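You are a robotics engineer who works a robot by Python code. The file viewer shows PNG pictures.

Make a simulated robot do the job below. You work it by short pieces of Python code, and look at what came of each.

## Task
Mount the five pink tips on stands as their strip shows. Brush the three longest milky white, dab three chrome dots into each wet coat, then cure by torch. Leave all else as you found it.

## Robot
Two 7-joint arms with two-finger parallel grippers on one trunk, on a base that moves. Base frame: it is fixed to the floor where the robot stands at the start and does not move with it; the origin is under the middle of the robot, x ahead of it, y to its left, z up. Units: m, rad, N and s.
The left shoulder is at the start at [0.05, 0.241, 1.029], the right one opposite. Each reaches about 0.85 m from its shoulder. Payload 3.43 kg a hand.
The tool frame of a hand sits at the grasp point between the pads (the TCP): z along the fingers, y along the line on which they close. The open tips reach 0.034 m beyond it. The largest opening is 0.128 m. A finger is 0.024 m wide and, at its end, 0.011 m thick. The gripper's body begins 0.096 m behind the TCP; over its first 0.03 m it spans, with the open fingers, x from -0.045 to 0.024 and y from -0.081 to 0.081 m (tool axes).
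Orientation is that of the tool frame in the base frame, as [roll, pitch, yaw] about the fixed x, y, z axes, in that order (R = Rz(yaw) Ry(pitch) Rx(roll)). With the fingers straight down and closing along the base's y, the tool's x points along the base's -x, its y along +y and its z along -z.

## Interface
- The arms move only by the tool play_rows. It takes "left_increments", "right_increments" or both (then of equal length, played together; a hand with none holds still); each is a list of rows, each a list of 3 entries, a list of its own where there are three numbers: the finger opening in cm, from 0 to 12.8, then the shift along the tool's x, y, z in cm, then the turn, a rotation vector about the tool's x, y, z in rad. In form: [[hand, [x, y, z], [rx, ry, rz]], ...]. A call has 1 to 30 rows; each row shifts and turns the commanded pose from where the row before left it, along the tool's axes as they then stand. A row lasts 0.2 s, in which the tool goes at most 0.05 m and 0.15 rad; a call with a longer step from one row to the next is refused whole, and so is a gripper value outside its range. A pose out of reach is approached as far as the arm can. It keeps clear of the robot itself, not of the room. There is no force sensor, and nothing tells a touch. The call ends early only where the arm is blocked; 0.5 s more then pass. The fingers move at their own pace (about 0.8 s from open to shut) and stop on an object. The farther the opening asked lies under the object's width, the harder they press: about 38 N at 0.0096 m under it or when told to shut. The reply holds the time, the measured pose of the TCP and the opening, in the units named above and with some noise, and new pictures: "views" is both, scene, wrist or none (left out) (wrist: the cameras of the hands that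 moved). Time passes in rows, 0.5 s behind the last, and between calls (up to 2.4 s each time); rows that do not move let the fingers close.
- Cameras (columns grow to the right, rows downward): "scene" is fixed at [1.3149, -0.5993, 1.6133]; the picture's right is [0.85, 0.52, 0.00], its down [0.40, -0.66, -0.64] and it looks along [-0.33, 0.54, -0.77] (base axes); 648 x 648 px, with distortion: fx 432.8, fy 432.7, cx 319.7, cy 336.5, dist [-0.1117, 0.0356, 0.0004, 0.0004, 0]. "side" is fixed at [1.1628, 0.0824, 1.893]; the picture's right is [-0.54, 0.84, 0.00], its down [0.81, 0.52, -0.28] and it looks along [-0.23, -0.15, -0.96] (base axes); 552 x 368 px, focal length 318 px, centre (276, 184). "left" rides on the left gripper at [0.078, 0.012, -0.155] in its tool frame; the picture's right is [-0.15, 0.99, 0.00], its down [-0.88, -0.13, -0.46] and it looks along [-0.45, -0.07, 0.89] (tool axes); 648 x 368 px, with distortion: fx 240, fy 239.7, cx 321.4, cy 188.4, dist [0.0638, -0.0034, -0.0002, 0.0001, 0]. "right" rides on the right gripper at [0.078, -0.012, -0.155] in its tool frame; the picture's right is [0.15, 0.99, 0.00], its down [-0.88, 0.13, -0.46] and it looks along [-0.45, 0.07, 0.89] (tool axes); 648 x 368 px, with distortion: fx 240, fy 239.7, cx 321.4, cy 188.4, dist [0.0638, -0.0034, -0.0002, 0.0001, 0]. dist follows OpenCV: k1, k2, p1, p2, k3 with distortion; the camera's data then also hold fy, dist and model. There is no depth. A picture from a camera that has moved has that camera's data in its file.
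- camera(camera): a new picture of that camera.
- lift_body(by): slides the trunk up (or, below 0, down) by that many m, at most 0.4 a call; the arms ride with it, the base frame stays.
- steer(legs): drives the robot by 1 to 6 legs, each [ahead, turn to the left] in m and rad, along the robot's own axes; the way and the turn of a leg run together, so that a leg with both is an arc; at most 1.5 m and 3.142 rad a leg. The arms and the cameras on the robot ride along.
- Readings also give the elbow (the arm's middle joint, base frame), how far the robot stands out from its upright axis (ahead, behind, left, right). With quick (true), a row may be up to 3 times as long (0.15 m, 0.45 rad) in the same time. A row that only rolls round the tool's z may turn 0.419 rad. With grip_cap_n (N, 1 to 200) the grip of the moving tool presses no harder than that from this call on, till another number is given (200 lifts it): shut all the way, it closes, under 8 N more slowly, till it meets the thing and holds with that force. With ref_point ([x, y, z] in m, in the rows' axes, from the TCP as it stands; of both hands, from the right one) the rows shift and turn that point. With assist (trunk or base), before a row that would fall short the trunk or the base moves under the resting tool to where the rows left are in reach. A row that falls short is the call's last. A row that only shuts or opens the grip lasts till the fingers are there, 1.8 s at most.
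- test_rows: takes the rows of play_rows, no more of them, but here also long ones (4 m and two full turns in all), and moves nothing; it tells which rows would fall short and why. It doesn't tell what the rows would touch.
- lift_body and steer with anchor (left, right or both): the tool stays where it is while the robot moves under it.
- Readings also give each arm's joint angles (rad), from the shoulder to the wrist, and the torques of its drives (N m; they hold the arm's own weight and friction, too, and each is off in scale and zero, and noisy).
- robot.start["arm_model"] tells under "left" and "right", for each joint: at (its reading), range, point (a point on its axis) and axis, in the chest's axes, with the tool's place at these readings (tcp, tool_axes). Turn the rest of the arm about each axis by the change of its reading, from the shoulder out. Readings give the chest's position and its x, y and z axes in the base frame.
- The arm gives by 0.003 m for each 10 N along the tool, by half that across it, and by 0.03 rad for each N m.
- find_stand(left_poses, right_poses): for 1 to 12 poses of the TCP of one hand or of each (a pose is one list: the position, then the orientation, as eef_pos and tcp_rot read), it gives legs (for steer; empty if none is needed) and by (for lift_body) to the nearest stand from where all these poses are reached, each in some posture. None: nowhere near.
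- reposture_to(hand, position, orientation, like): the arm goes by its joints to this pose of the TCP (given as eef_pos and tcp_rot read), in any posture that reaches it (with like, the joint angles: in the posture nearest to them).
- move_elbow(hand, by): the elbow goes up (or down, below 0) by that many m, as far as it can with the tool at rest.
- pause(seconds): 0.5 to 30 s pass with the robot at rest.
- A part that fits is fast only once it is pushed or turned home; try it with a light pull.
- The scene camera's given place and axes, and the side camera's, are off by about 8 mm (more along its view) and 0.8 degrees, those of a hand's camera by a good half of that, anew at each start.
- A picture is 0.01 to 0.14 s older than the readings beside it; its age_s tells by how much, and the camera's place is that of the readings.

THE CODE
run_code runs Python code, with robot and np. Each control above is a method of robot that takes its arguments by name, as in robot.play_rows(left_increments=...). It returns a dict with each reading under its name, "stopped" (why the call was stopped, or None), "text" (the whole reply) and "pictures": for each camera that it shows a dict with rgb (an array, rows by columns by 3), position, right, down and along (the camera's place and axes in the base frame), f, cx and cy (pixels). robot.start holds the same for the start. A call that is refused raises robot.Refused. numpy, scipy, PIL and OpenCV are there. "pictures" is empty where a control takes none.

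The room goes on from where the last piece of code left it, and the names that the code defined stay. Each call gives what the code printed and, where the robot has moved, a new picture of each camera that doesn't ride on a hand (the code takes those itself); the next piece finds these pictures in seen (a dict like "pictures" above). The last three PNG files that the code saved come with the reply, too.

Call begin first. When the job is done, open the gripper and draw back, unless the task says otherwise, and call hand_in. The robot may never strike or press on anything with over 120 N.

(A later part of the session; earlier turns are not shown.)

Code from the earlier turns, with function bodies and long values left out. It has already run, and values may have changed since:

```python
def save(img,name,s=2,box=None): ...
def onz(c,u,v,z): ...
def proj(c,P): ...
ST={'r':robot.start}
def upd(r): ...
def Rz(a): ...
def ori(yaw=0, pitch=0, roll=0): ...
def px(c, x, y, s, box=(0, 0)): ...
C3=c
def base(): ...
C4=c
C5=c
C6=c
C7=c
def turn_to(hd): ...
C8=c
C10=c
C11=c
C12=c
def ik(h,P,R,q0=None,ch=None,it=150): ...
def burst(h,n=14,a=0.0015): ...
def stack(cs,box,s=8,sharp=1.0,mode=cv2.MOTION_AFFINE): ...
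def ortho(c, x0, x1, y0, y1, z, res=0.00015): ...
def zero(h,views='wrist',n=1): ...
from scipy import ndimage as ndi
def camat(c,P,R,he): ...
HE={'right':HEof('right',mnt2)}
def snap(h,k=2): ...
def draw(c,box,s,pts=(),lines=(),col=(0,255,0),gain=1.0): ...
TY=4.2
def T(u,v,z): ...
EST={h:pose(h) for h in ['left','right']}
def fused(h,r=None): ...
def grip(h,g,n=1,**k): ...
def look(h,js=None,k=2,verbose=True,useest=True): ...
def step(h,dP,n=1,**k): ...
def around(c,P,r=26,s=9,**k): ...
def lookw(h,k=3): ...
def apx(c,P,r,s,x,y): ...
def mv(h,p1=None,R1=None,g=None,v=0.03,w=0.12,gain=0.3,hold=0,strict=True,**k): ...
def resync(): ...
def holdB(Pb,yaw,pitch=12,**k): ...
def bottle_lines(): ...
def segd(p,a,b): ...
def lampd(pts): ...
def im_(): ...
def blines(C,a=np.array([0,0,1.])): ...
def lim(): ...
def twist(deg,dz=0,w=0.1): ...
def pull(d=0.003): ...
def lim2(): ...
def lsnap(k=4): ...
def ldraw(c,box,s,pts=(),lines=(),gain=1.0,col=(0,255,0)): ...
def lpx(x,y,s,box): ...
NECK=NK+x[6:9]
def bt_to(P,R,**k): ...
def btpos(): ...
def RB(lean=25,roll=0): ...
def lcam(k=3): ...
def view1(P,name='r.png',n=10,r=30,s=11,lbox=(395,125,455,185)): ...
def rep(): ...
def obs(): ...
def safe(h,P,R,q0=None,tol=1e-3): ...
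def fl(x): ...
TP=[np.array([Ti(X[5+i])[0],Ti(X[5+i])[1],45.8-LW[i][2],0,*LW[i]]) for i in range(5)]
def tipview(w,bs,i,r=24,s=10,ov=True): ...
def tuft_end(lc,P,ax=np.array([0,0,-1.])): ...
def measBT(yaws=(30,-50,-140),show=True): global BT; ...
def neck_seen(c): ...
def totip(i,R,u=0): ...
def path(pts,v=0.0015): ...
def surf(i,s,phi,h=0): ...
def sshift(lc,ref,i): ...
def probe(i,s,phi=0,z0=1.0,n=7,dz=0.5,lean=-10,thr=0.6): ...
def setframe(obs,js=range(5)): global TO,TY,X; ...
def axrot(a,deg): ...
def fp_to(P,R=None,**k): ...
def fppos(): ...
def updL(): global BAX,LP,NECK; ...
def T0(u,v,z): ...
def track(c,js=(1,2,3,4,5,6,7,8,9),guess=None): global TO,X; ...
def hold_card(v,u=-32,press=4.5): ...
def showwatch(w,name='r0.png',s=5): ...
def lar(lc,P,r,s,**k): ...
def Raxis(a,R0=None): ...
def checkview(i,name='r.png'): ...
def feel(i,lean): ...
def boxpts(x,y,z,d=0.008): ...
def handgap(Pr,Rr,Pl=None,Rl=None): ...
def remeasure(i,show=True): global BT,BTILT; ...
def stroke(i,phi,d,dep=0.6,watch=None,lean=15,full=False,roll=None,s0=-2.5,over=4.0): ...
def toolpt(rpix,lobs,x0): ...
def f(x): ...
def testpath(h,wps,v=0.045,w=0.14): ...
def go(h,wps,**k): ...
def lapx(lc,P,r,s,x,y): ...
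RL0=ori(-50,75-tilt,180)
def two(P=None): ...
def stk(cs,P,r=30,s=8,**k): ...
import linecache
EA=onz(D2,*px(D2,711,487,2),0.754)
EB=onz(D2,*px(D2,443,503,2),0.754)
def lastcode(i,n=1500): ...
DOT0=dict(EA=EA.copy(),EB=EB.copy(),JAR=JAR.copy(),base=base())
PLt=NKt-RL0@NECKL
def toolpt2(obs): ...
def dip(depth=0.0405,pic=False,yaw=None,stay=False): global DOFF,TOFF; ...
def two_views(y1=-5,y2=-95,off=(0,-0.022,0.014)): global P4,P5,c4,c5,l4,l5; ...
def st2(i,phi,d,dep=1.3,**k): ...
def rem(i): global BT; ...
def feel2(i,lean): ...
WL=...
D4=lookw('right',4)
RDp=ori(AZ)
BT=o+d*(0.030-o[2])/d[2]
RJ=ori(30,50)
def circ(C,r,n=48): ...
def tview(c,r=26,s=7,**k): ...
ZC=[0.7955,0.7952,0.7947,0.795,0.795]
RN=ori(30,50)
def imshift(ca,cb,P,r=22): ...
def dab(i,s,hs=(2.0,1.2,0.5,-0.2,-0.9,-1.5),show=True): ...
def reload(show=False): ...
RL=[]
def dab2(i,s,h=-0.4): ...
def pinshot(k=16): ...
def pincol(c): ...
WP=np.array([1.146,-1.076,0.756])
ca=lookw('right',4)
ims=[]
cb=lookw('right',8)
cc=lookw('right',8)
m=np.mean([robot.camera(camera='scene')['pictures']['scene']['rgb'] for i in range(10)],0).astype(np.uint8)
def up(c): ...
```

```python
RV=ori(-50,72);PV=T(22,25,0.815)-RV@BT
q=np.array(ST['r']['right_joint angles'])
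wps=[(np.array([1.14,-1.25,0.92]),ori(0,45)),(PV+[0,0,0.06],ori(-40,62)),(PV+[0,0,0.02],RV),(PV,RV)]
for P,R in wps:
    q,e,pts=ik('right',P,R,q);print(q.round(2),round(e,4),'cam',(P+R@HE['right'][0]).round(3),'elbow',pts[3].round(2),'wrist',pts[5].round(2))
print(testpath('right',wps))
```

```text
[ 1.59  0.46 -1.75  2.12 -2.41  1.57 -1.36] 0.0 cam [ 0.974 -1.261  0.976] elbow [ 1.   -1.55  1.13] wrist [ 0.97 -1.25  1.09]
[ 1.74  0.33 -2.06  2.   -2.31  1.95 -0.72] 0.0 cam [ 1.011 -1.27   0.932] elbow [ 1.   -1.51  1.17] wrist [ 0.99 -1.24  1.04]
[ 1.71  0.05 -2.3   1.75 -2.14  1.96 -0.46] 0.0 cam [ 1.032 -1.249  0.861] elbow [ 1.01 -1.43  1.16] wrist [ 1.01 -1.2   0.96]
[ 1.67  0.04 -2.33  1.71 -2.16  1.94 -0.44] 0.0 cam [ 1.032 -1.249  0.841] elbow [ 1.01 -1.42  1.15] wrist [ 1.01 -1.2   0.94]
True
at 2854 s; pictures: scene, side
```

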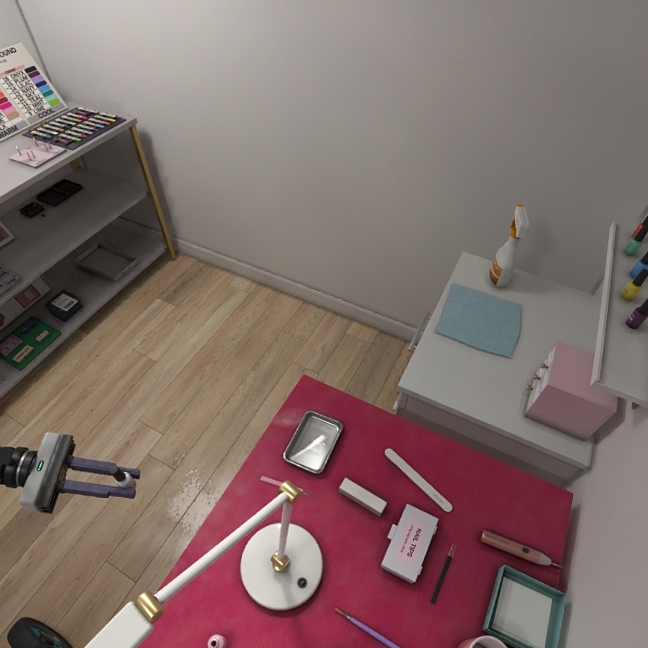

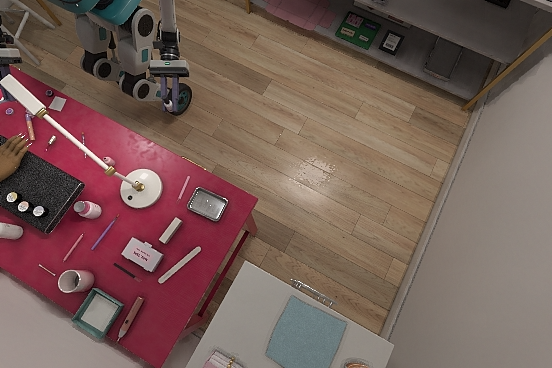

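```python
RV=ori(-38,72);PV=T(30,18,0.815)-RV@BT
wps=[(np.array([1.15,-1.25,0.92]),ori(5,48)),(PV+[0,0,0.06],ori(-28,60)),(PV+[0,0,0.02],RV),(PV,RV)]
print([ik('right',P,R)[0].round(2) for P,R in wps[-2:]],PV+RV@HE['right'][0])
go('right',wps,v=0.015,w=0.08,hold=1)
cs=burst('right',16,a=0.001);c=cs[-1]
save(np.ascontiguousarray(c['rgb'][::-1,::-1]),'b.png',2)
u,v=proj(c,T(0,10,0.79));x,y=int(647-u),int(367-v)
A=stack(cs,(x-95,y-40,x+85,min(y+35,367)),8);save(np.clip(A*1.3,0,255).astype(np.uint8),'a.png',1)
```

```text
[array([ 1.67,  0.22, -2.27,  1.93, -2.45,  1.96, -0.57]), array([ 1.6 ,  0.22, -2.26,  1.89, -2.51,  1.97, -0.58])] [ 1.0152 -1.2847  0.8415]
at 2868 s; pictures: scene, side, b.png, a.png
```

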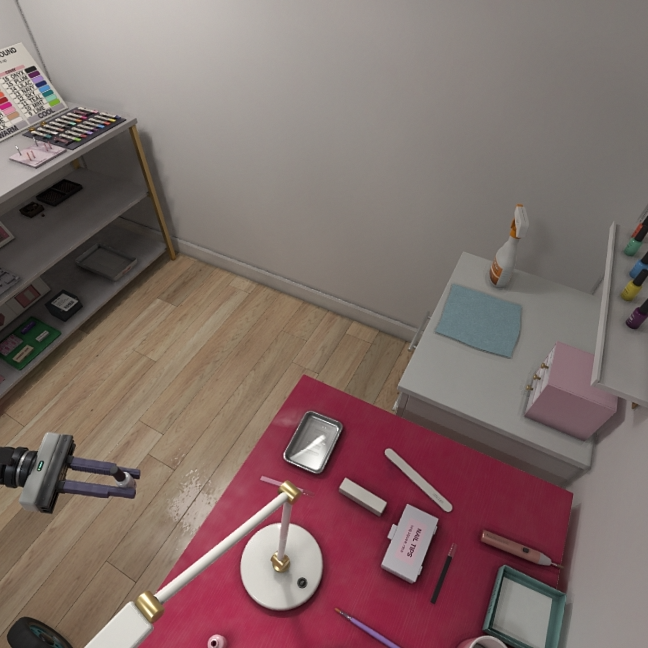

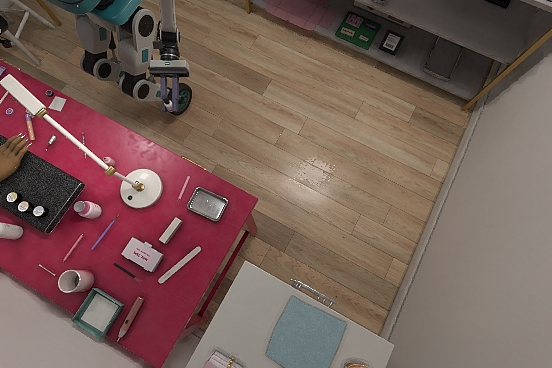

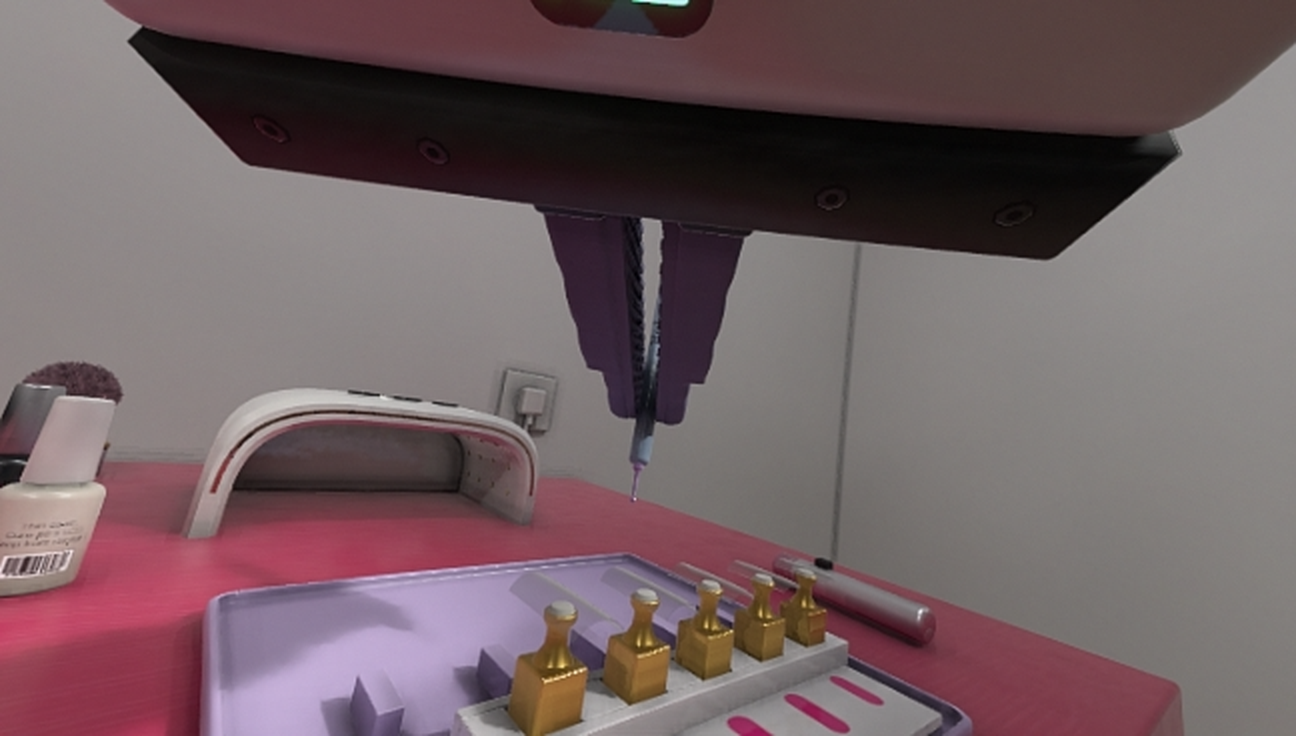

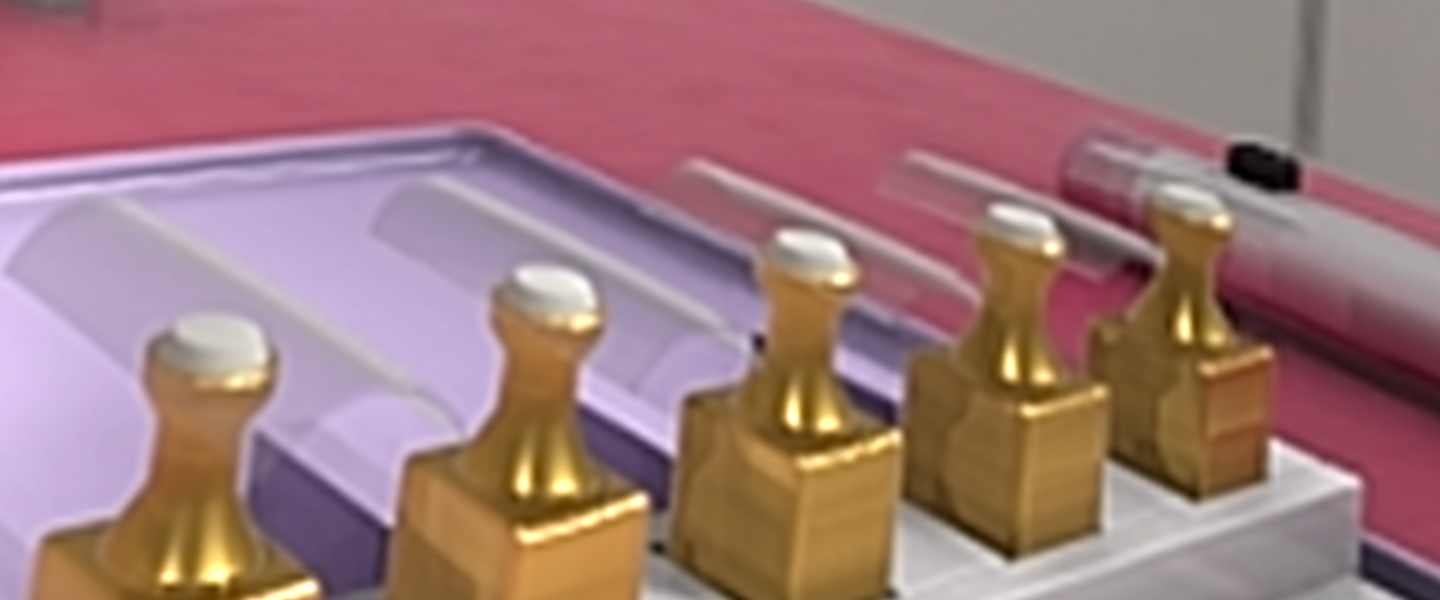

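```python
go('right',wps[:3][::-1],v=0.02,w=0.1)
def tqs(n=3):
    return np.mean([zero('right','none',1)['right_joint torques'] if k==0 else upd(robot.camera(camera='right')).get('right_joint torques',ST['r']['right_joint torques']) for k in range(1)],0)
def dab3(i,s,h=-0.2):
    tgt=surf(i,s,0)
    bt_to(np.r_[tgt[:2],0.826],RN,v=0.03)
    bt_to(tgt+[0,0,0.006],RN,v=0.008,hold=1);c0=look('right',list(range(10)),k=2,verbose=False)
    r=path([tgt+[0,0,0.0033]],0.0015);ca=camat(snap('right',1),*fused('right'),HE['right']);t0=0.5*(np.array(r['right_joint torques'])+ca['tq']);log=[]
    for k in range(4):
        r=path([tgt+[0,0,(h-0.7*k)/1000]],0.0012);cb=camat(snap('right',1),*fused('right'),HE['right']);P,R=fused('right')
        dt=0.5*(np.array(r['right_joint torques'])+cb['tq'])-t0;F=-(dt[0]+dt[2])/2;zz=((P+R@BT)[2]-tgt[2])*1000
        log.append((round(h-0.7*k,1),round(float(zz),1),dt[[0,2]].round(2).tolist()))
        if F>0.65: break
    sh=imshift(ca,cb,T(-12,TP[i][1]-15,0.764))
    path([tgt+[0,0,0.004],tgt+[0,0,0.010]],0.003);c=lookw('right',2)
    print('dab',i,s,c0['nf'],'at',(Rz(-TY)@(P+R@BT-tgt)*1000).round(1),'shift',sh.round(2),log,'t',ST['r']['clock'])
    return np.hstack([RL[2],tview(ca,26,5),tview(cb,26,5),tview(c,26,5)])
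rows=[]
for i,s in [(0,-8),(1,8)]:
    reload();rows.append(dab3(i,s))
save(np.vstack(rows),'a.png',1.3)
```

```text
reload z 0.7563 [11.23  5.52] [11.01  5.56]
dab 0 -8 [0, 1, 6, 7, 8] at [-0.2  0.7  1.2] shift [0.13 3.68] [(-0.2, 1.2, [-0.85, -0.92])] t 2889.8
reload z 0.7564 [11.32  6.44] [10.75  6.15]
dab 1 8 [0, 1, 5] at [1.7 0.4 1.6] shift [-0.29  1.38] [(-0.2, 1.6, [-0.81, -0.63])] t 2908.0
at 2908 s; pictures: scene, side, a.png
```

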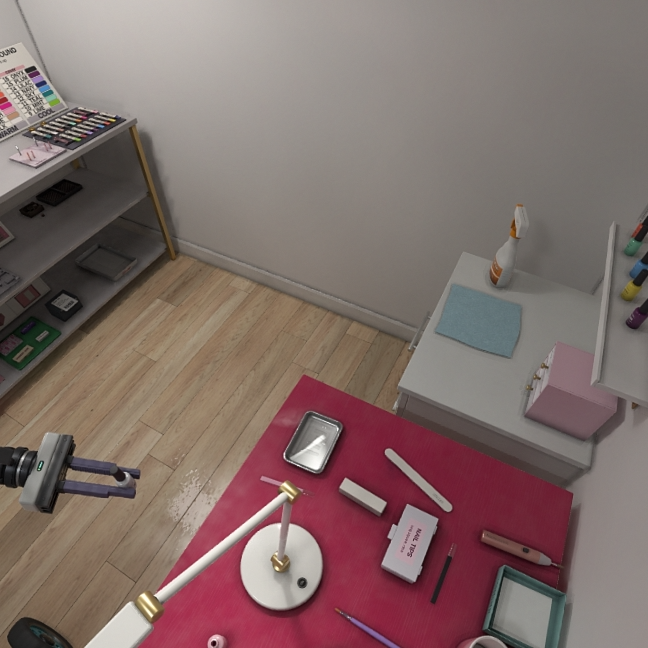

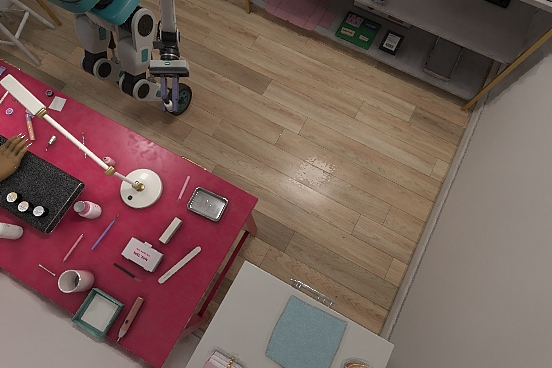

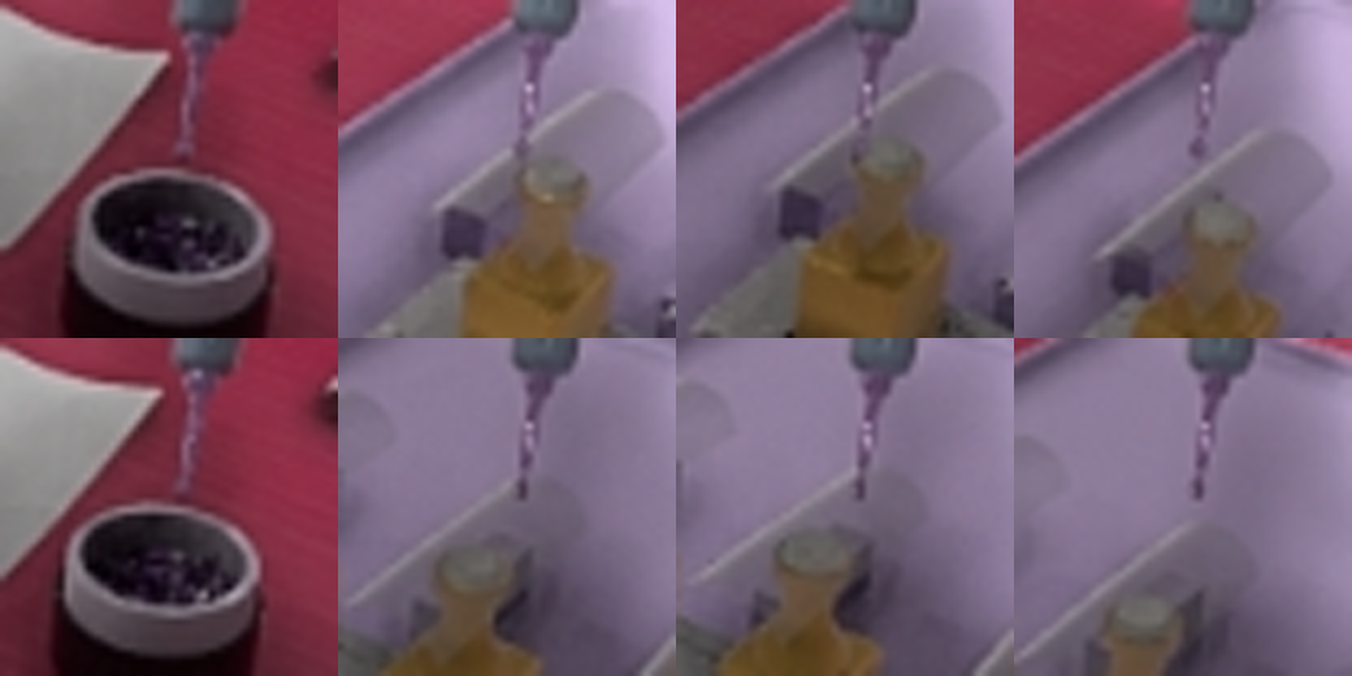

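```python
rows=[]
for i,s in [(1,0),(1,-8)]:
    reload();rows.append(dab3(i,s,h=-0.3))
save(np.vstack(rows),'a.png',1.3)
```

```text
reload z 0.7577 [10.77  6.57] [10.2   5.81]
dab 1 0 [0, 1, 5] at [0.6 0.  1. ] shift [0.06 1.01] [(-0.3, 1.0, [-1.6, -1.4])] t 2927.1
reload z 0.7576 [10.65  6.24] [10.84  6.26]
dab 1 -8 [0, 1, 2, 5, 9] at [0.6 0.4 1.9] shift [0.49 0.82] [(-0.3, 1.9, [-1.24, -1.17])] t 2945.8
at 2946 s; pictures: scene, side, a.png
```

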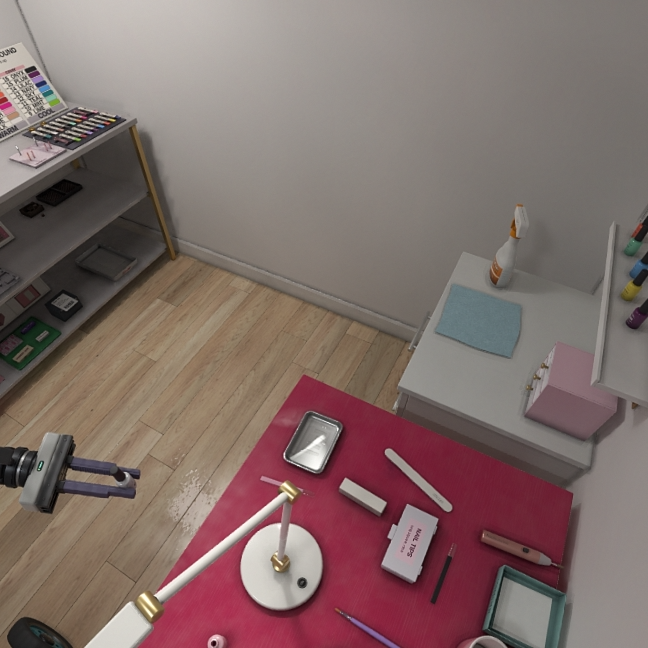

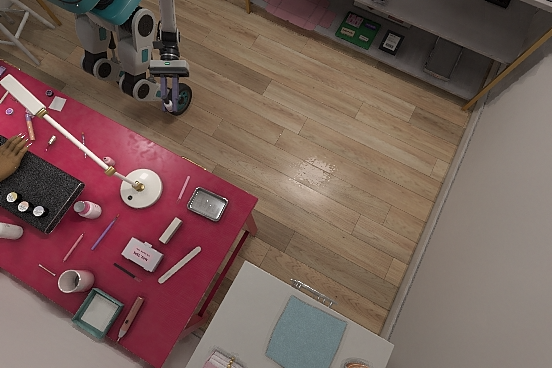

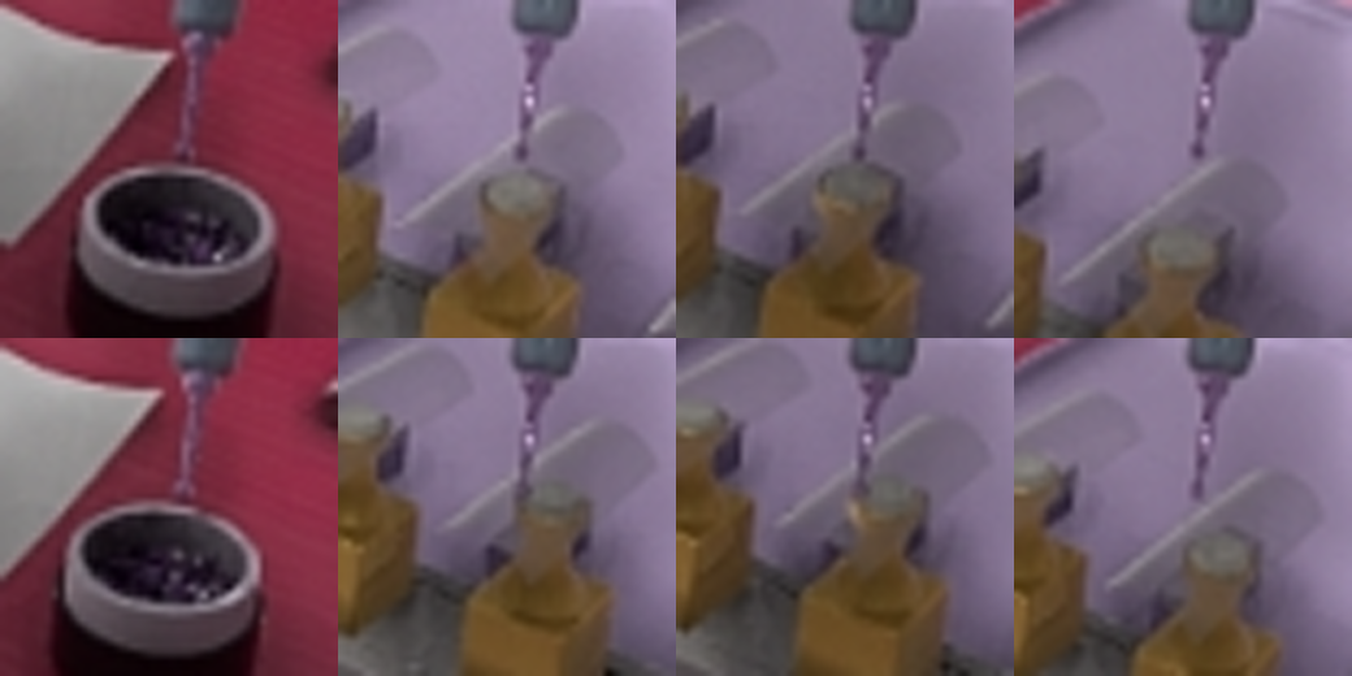

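```python
ZC[2]=0.7950
rows=[]
for i,s in [(2,7.5),(2,0),(2,-7.5)]:
    reload();rows.append(dab3(i,s,h=-0.1))
save(np.vstack(rows),'a.png',1.3)
```

```text
reload z 0.7575 [10.81  6.25] [9.55 5.53]
dab 2 7.5 [0, 1, 2, 6] at [1.  0.7 1.1] shift [0.13 1.58] [(-0.1, 1.1, [-1.22, -1.23])] t 2965.6
reload z 0.7574 [11.01  6.44] [10.29  6.  ]
dab 2 0 [0, 1, 2, 5, 6, 9] at [1.6 1.1 1.8] shift [0.43 1.26] [(-0.1, 1.8, [-1.5, -1.34])] t 2984.3
reload z 0.7583 [11.13  6.51] [10.93  6.41]
dab 2 -7.5 [0, 1, 2, 3, 5, 6, 7, 8, 9] at [-0.3  1.6  2.6] shift [-0.7  1.9] [(-0.1, 2.6, [-1.08, -1.59])] t 3002.8
at 3003 s; pictures: scene, side, a.png
```

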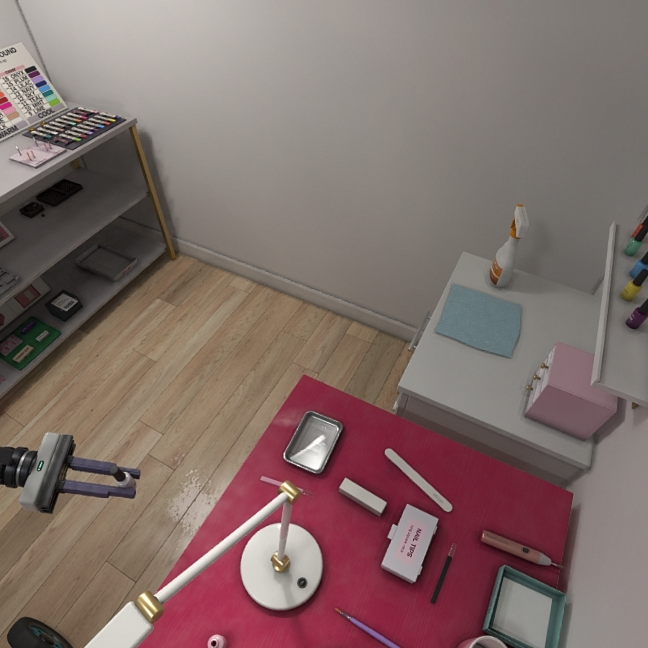

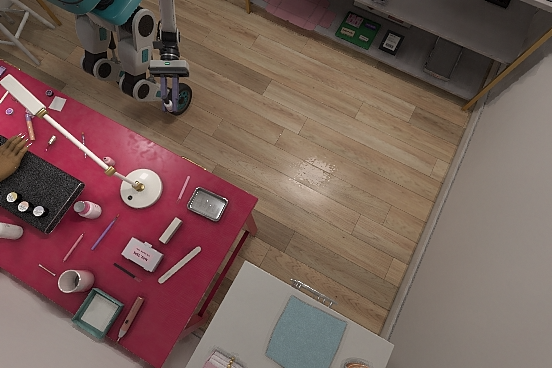

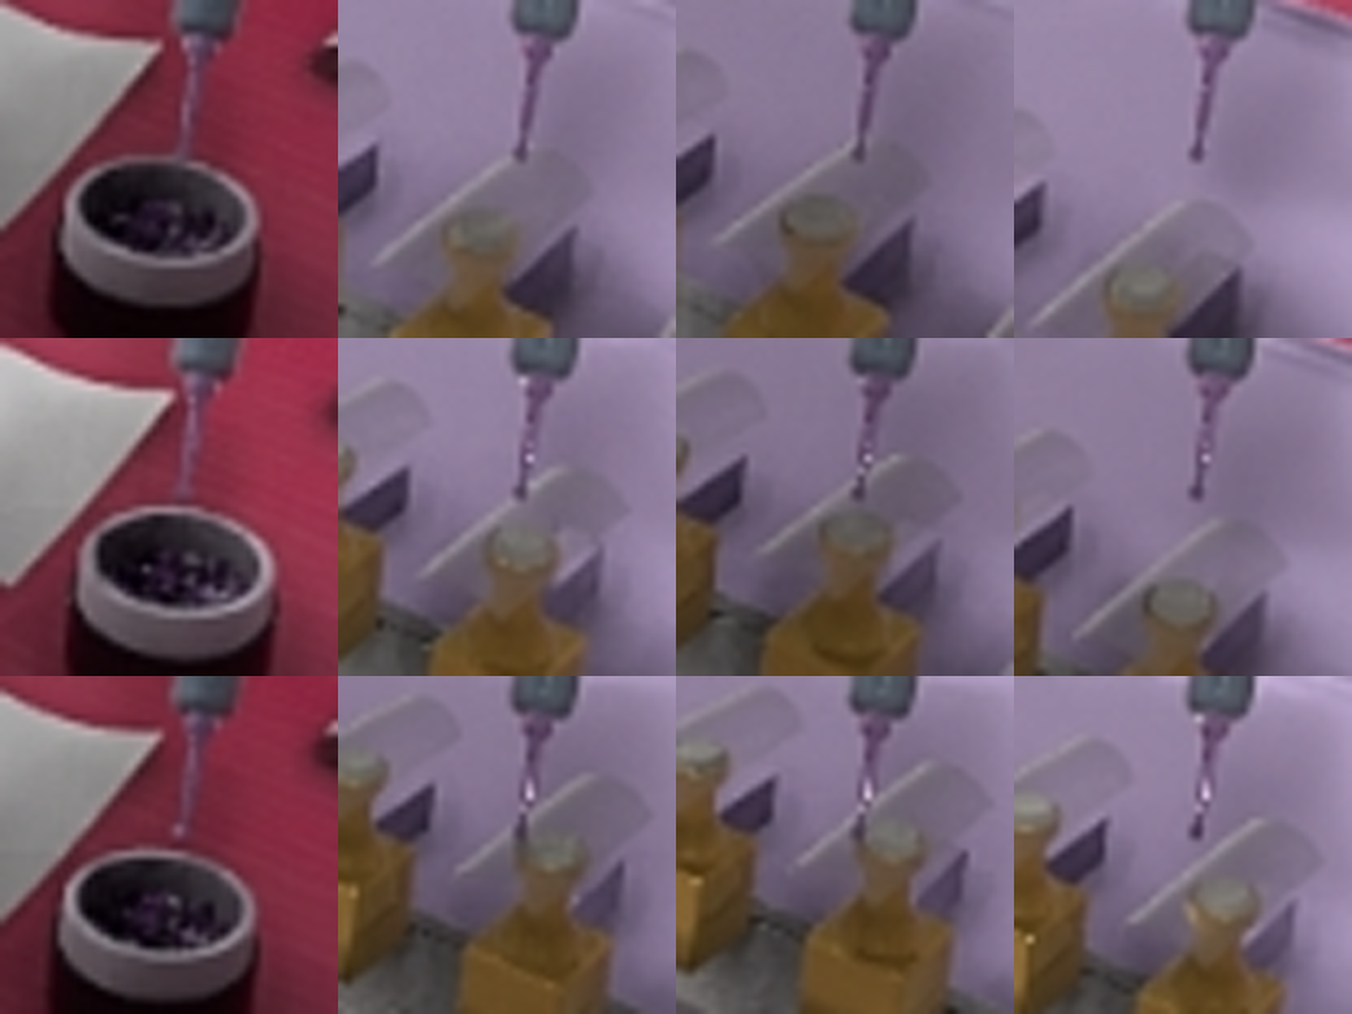

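```python
bt_to(surf(2,0,0,50),RN,v=0.02)
ends=[((553,402),(540,543)),((635,427),(637,580)),((750,403),(722,541)),((830,438),(815,602)),((908,426),(930,638))]
for a,b in ends:
    A=onz(C8,*px(C8,*a,6,(220,130)),0.754);B_=onz(C8,*px(C8,*b,6,(220,130)),0.754);print(round(np.linalg.norm(A-B_)*1000,1),end=' ')
print()
im=ortho(C8,1.04,1.16,-0.31,-0.19,0.754,0.00012)
g=im.astype(float).mean(2);g=g-ndi.gaussian_filter(g,30);save(np.clip(128+g*12,0,255).astype(np.uint8),'a.png',1)
o=ortho(cs[-1],0,0.001,0,0.001,0.76) if False else None
print([round(float(t[4]),1) for t in TP],[round(float(t[5]),1) for t in TP])
```

```text
27.4 29.0 27.4 31.1 39.4 
[35.0, 32.0, 29.0, 26.0, 23.0] [15.5, 14.0, 12.4, 11.0, 9.5]
at 3004 s; pictures: scene, side, a.png
```

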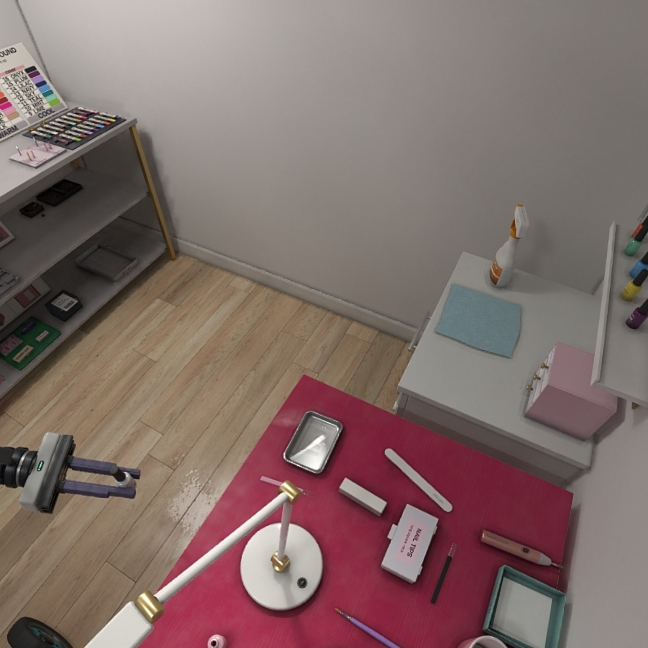

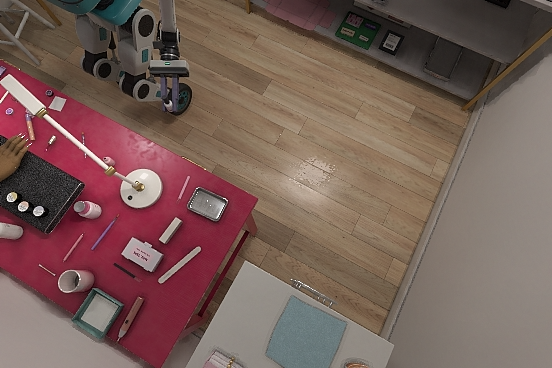

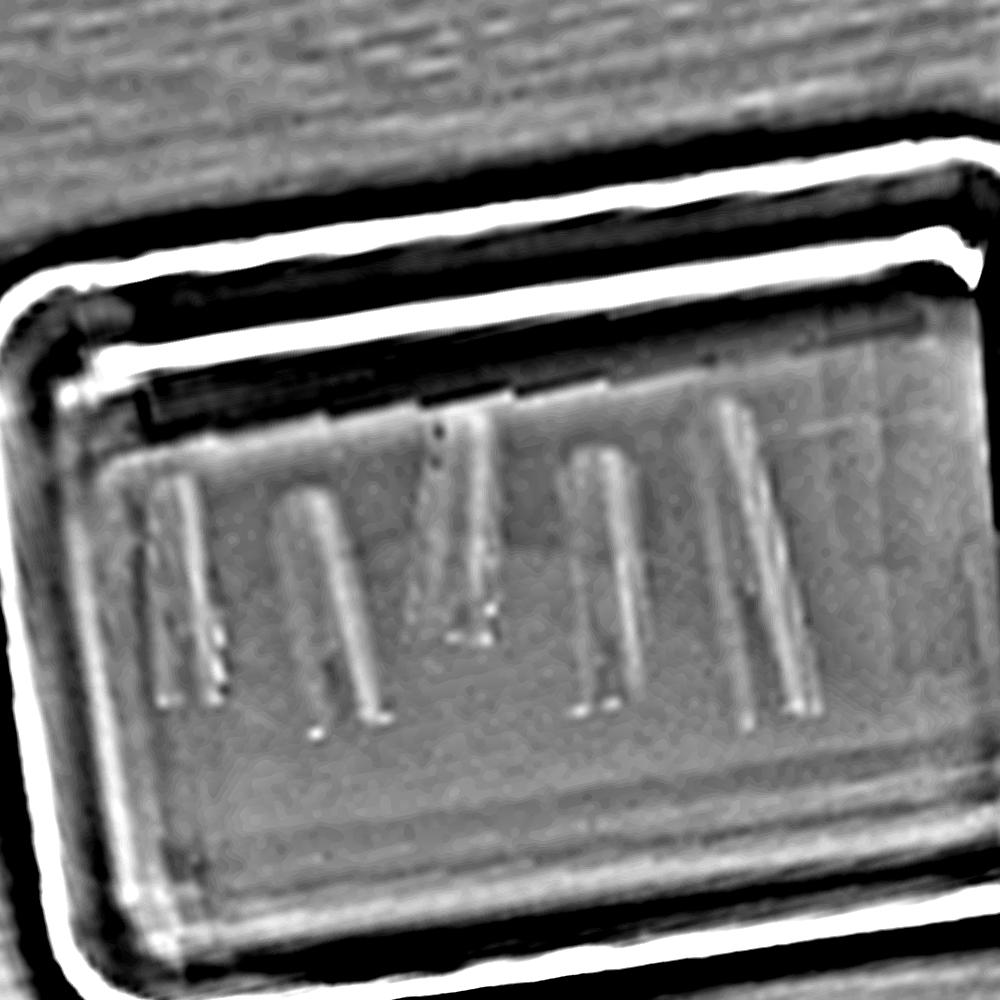

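```python
go('right',[(np.array([1.14,-1.28,0.93]),ori(15,25)),(np.array([1.10,-1.23,0.94]),ori(5,0))],v=0.025)
upd(robot.steer(legs=[[0.06,0]]));turn_to(28);resync();print(base(),DOT0['base2'])
P0=DOT0['P']
go('right',[((1.12,-1.06,0.92),ori(-30)),((1.085,-0.97,0.85),RDp),(P0+[0,0,0.03],RDp),(P0+[0,0,0.008],RDp)],v=0.02,hold=1)
c=lookw('right',3)
brush0=onz(D4,*px(D4,100,478,6,(240,150)),0.754)
save(np.hstack([draw(c,(220,150,410,320),5,pts=[EA,EB,brush0]),draw(D4,(220,150,410,320),5,pts=[EA,EB,brush0])]),'a.png',0.8)
```

```text
(array([ 0.6963, -1.1998,  0.    ]), np.float64(28.017636181897256)) (array([ 0.7014, -1.1991,  0.    ]), np.float64(28.13222774092342))
at 3017 s; pictures: scene, side, a.png
```

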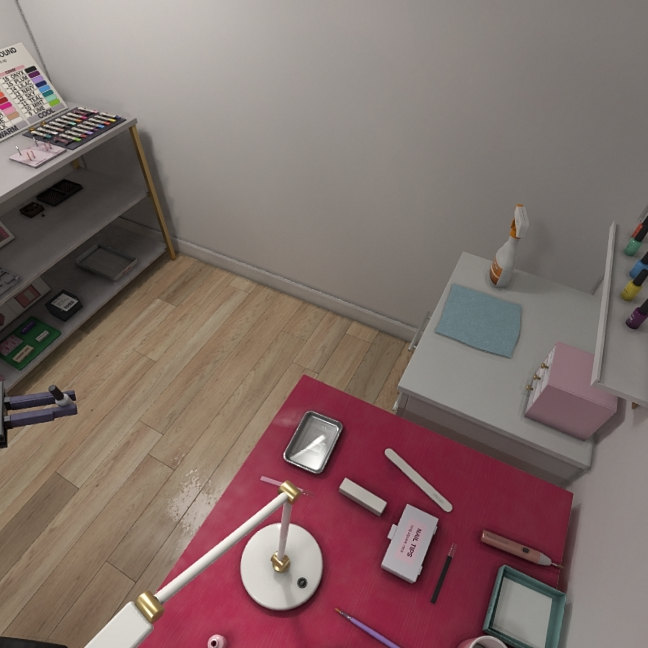

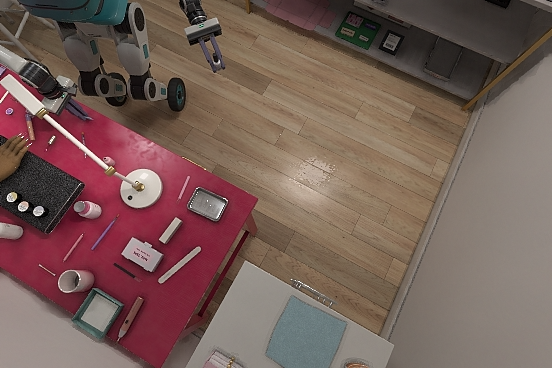

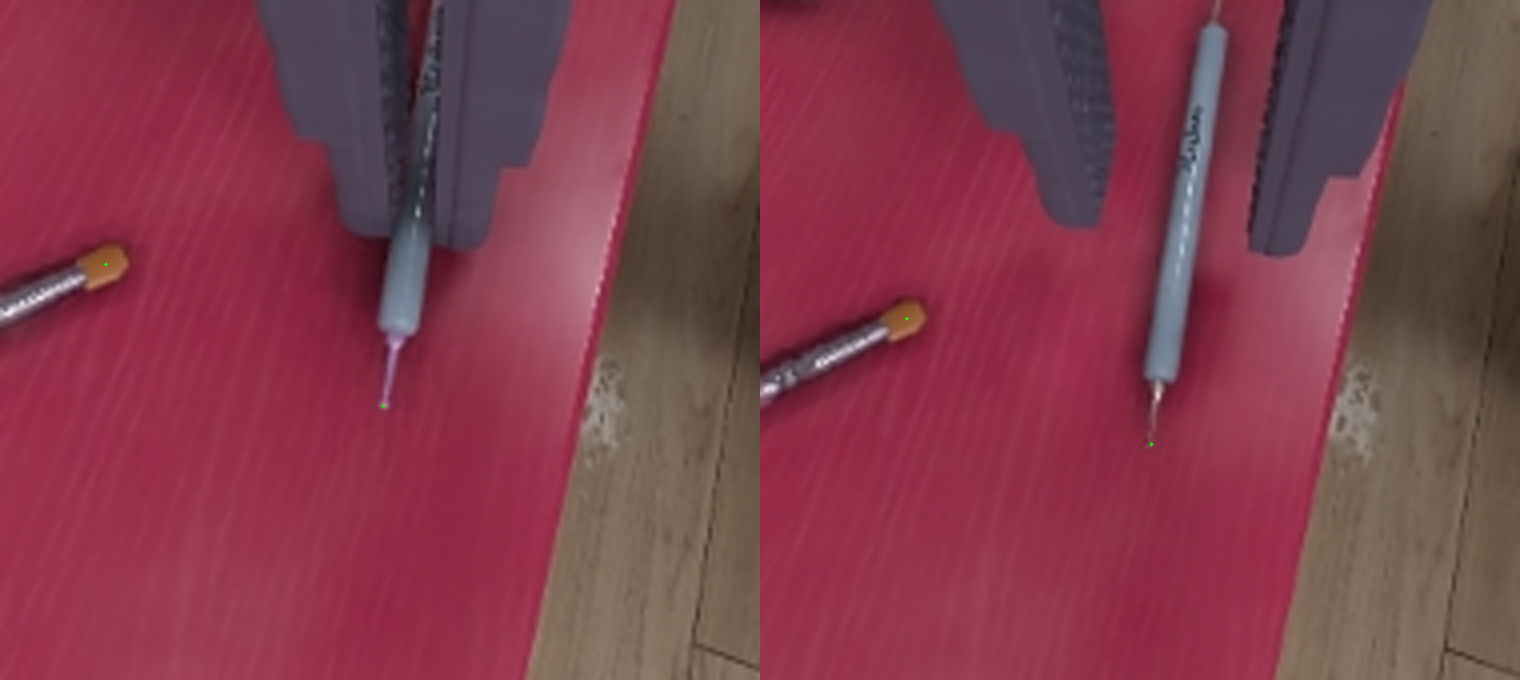

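```python
mv('right',P0+[0.003,0.0007,0.003],RDp,v=0.003,hold=1)
step('right',[0,0,-0.0032],3);r=zero('right','none',2);print(fused('right')[0],r['right_joint torques'])
ims=[]
grip('right',1.05,3);upd(robot.pause(seconds=1.5));ims.append(draw(snap('right',2),(285,150,365,280),5))
grip('right',1.5,2);upd(robot.pause(seconds=1.5));ims.append(draw(snap('right',2),(285,150,365,280),5))
step('right',[0,0,0.012],5);upd(robot.pause(seconds=2));ims.append(draw(snap('right',2),(285,150,365,280),5))
step('right',[0,0,0.028],3);grip('right',3,1);upd(robot.pause(seconds=2));c=lookw('right',2);ims.append(draw(c,(285,150,365,280),5,pts=[EA,EB]))
save(np.hstack(ims),'a.png',1)
```

```text
[ 1.0727 -0.8721  0.7845] [12.29, -0.22, 4.0, -1.28, 0.09, -0.29, 0.07]
at 3033 s; pictures: scene, side, a.png
```

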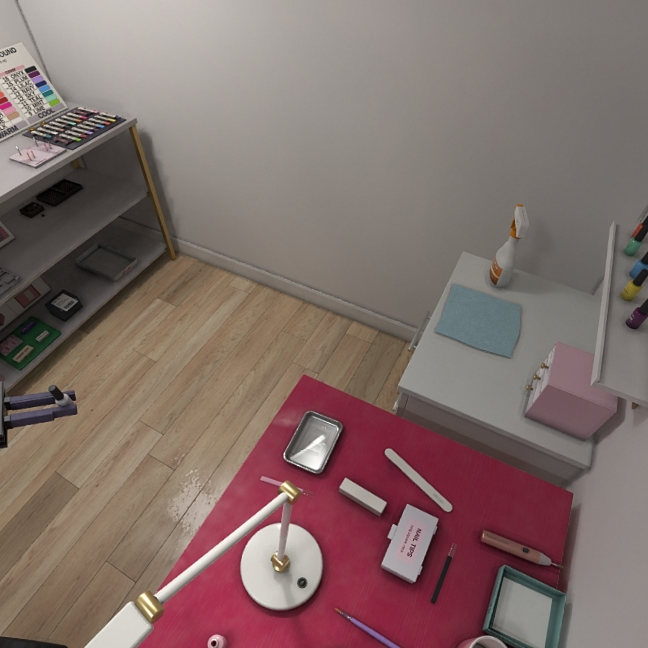

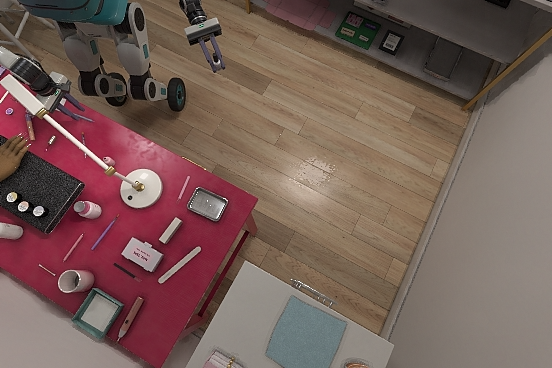

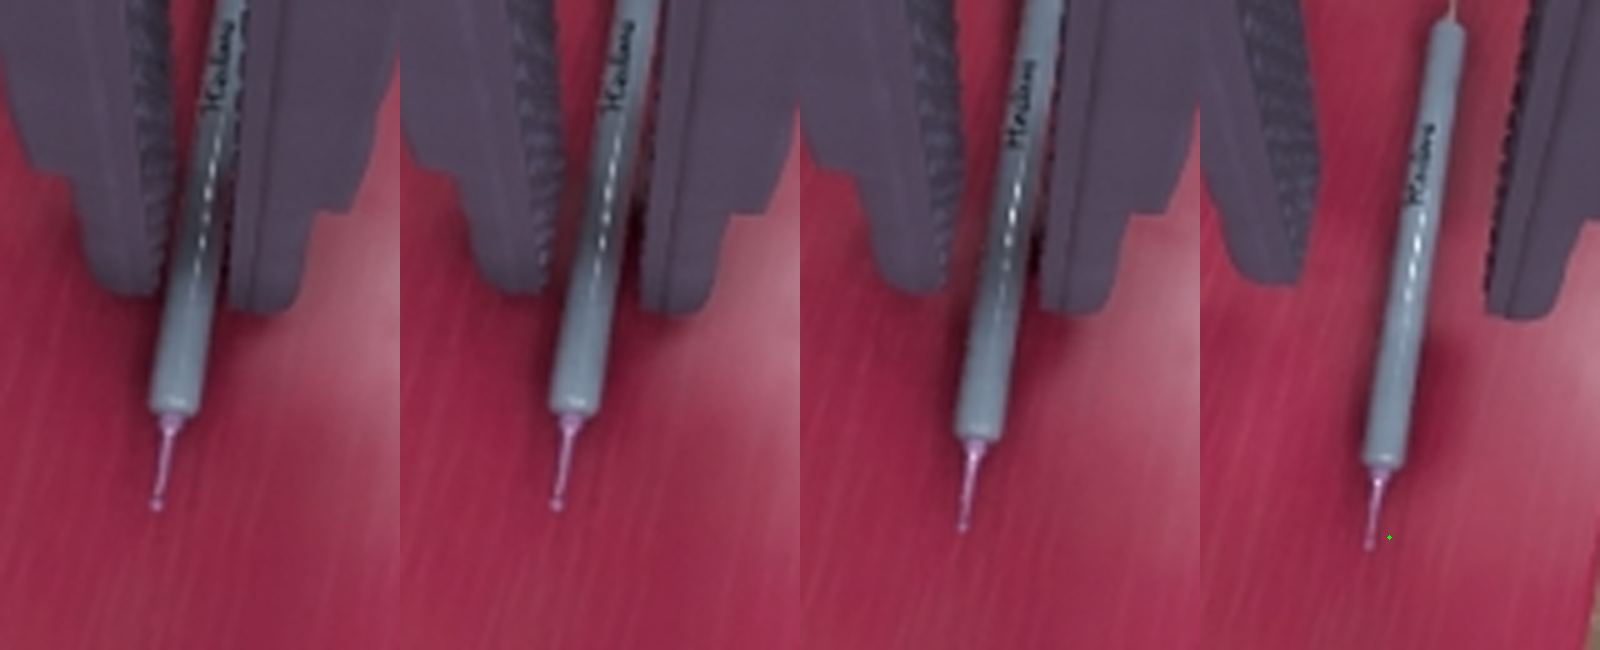

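```python
go('right',[((1.085,-0.97,0.85),RDp),((1.13,-1.08,0.94),ori(-40)),((1.22,-1.2,1.03),ori(0))],v=0.025,g=4.5)
turn_to(2.8);resync();print(base(),EST['left'][0],EST['right'][0])
go('left',WL[::-1]+[(PLt,RL0)],v=0.02,w=0.06);mv('left',PLt,RL0,hold=1);updL()
go('right',[(NECK+[0,-0.06,0.11],ori(0)),(NECK+[0,0,0.07],ori(20))],v=0.02,hold=1)
c=lookw('right');lc=lcam(3);Pq=NECK+[0,0,0.015];LAB0=lcam(6)
save(np.hstack([around(c,Pq,36,8,pts=[NECK,NECK+BAX*0.0257],gain=1.4),lar(lc,Pq,36,8,pts=[NECK,NECK+BAX*0.0257],gain=1.4)]),'d.png',1)
print(c['q'])
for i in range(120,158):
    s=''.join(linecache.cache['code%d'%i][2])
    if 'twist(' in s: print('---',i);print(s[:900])
```

```text
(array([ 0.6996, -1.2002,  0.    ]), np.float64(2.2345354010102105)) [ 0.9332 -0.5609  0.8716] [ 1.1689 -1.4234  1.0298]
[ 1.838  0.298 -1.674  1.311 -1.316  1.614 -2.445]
at 3055 s; pictures: scene, side, d.png
```

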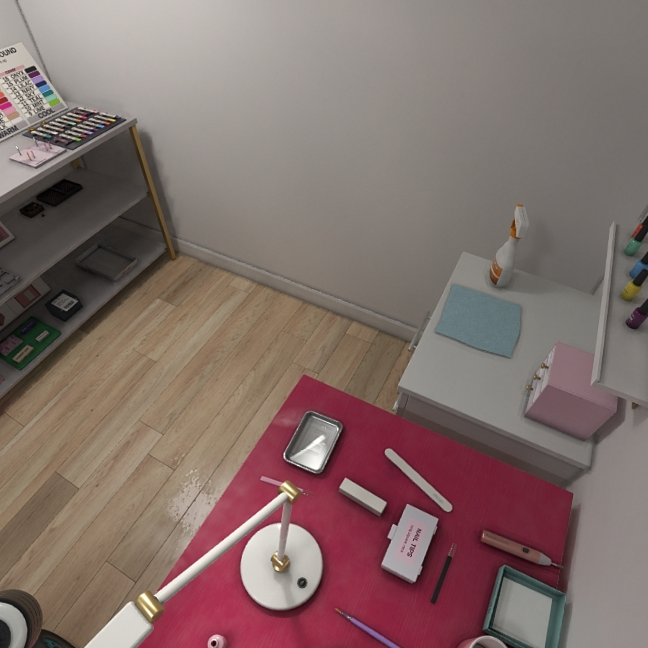

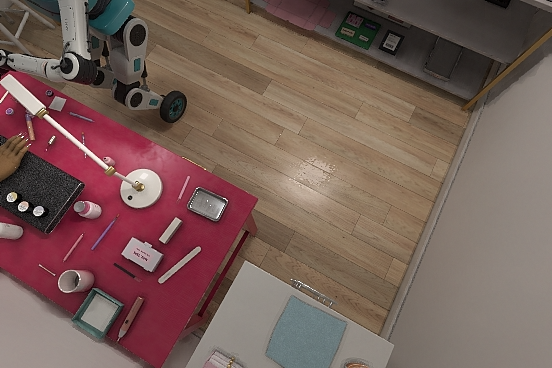

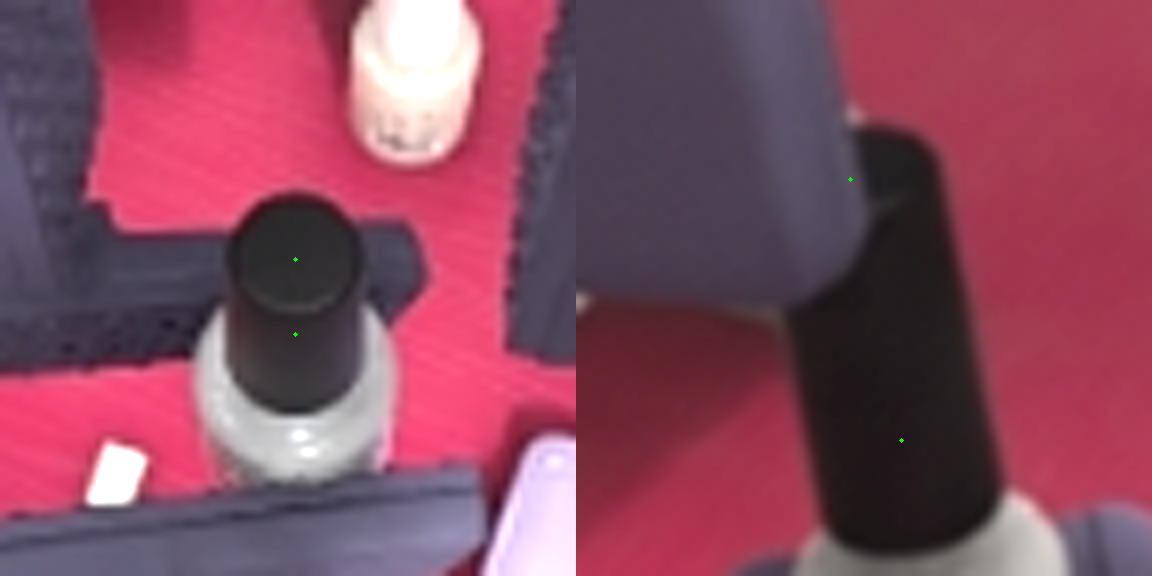

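```python
ct=onz(*apx(c,Pq,36,8,295,253),NECK[2]+0.0257);print((ct-NECK)*1000)
CB=np.r_[0.5*(ct[:2]+NECK[:2]),NECK[2]]
mv('right',CB+[0,0,0.05],ori(25),v=0.01,g=3.2,hold=1);lookw('right',1)
mv('right',CB+[0,0,0.034],ori(25),v=0.006,gain=0,hold=1)
grip('right',2.1,2);print(grip('right',0,2,grip_cap_n=36));r=zero('right','none',2);print(r['right_joint torques'])
step('right',[0,0,-0.001])
def lim(): return lar(lcam(2),NECK+[0,0,-0.005],44,4,gain=1.3)
ims=[]
for k in range(6):
    twist(-45,dz=-0.0027/8,w=0.1)
    if k in (1,3,5): ims.append(lim())
    if abs(ST['r']['right_joint torques'][6])>0.3: break
save(np.hstack(ims),'l.png',1.2)
```

```text
[ 0.5747  0.3289 25.7   ]
0.0166
[13.98, -0.23, 6.68, -1.02, 0.49, -0.27, 0.08]
yaw -19.7 lag [-0.005  0.003  0.004] P [-0.7  0.5 34.3] L [1.2115, -1.2394, 0.8912] [14.5, 0.15, 6.17, -1.26, 0.41, -0.31, 0.12] 0.0166 None
yaw -64.6 lag [-0.001  0.004  0.007] P [-1.2  0.5 34. ] L [1.211, -1.2394, 0.8913] [14.77, 0.98, 6.46, -1.84, 0.03, -0.44, 0.1] 0.0166 None
yaw -109.9 lag [-0.004  0.006  0.002] P [-0.   0.5 32.8] L [1.2114, -1.2393, 0.8912] [14.34, 0.67, 6.07, -3.02, -0.22, -0.53, 0.14] 0.0166 None
yaw -154.8 lag [0.004 0.004 0.004] P [-1.2  0.3 32.3] L [1.211, -1.2395, 0.8915] [14.69, 1.34, 6.19, -2.58, -0.12, -0.17, -0.03] 0.0166 None
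yaw 160.5 lag [ 0.004 -0.003  0.008] P [-0.7  0.5 32.7] L [1.2129, -1.2394, 0.892] [15.56, 1.02, 7.25, -4.37, -0.18, -0.4, 0.0] 0.0165 None
yaw 115.1 lag [ 0.004 -0.006  0.002] P [-0.4  0.7 32.5] L [1.2125, -1.2391, 0.892] [15.21, 1.1, 6.55, -3.95, 0.24, -0.39, 0.12] 0.0165 None
at 3073 s; pictures: scene, side, l.png
```

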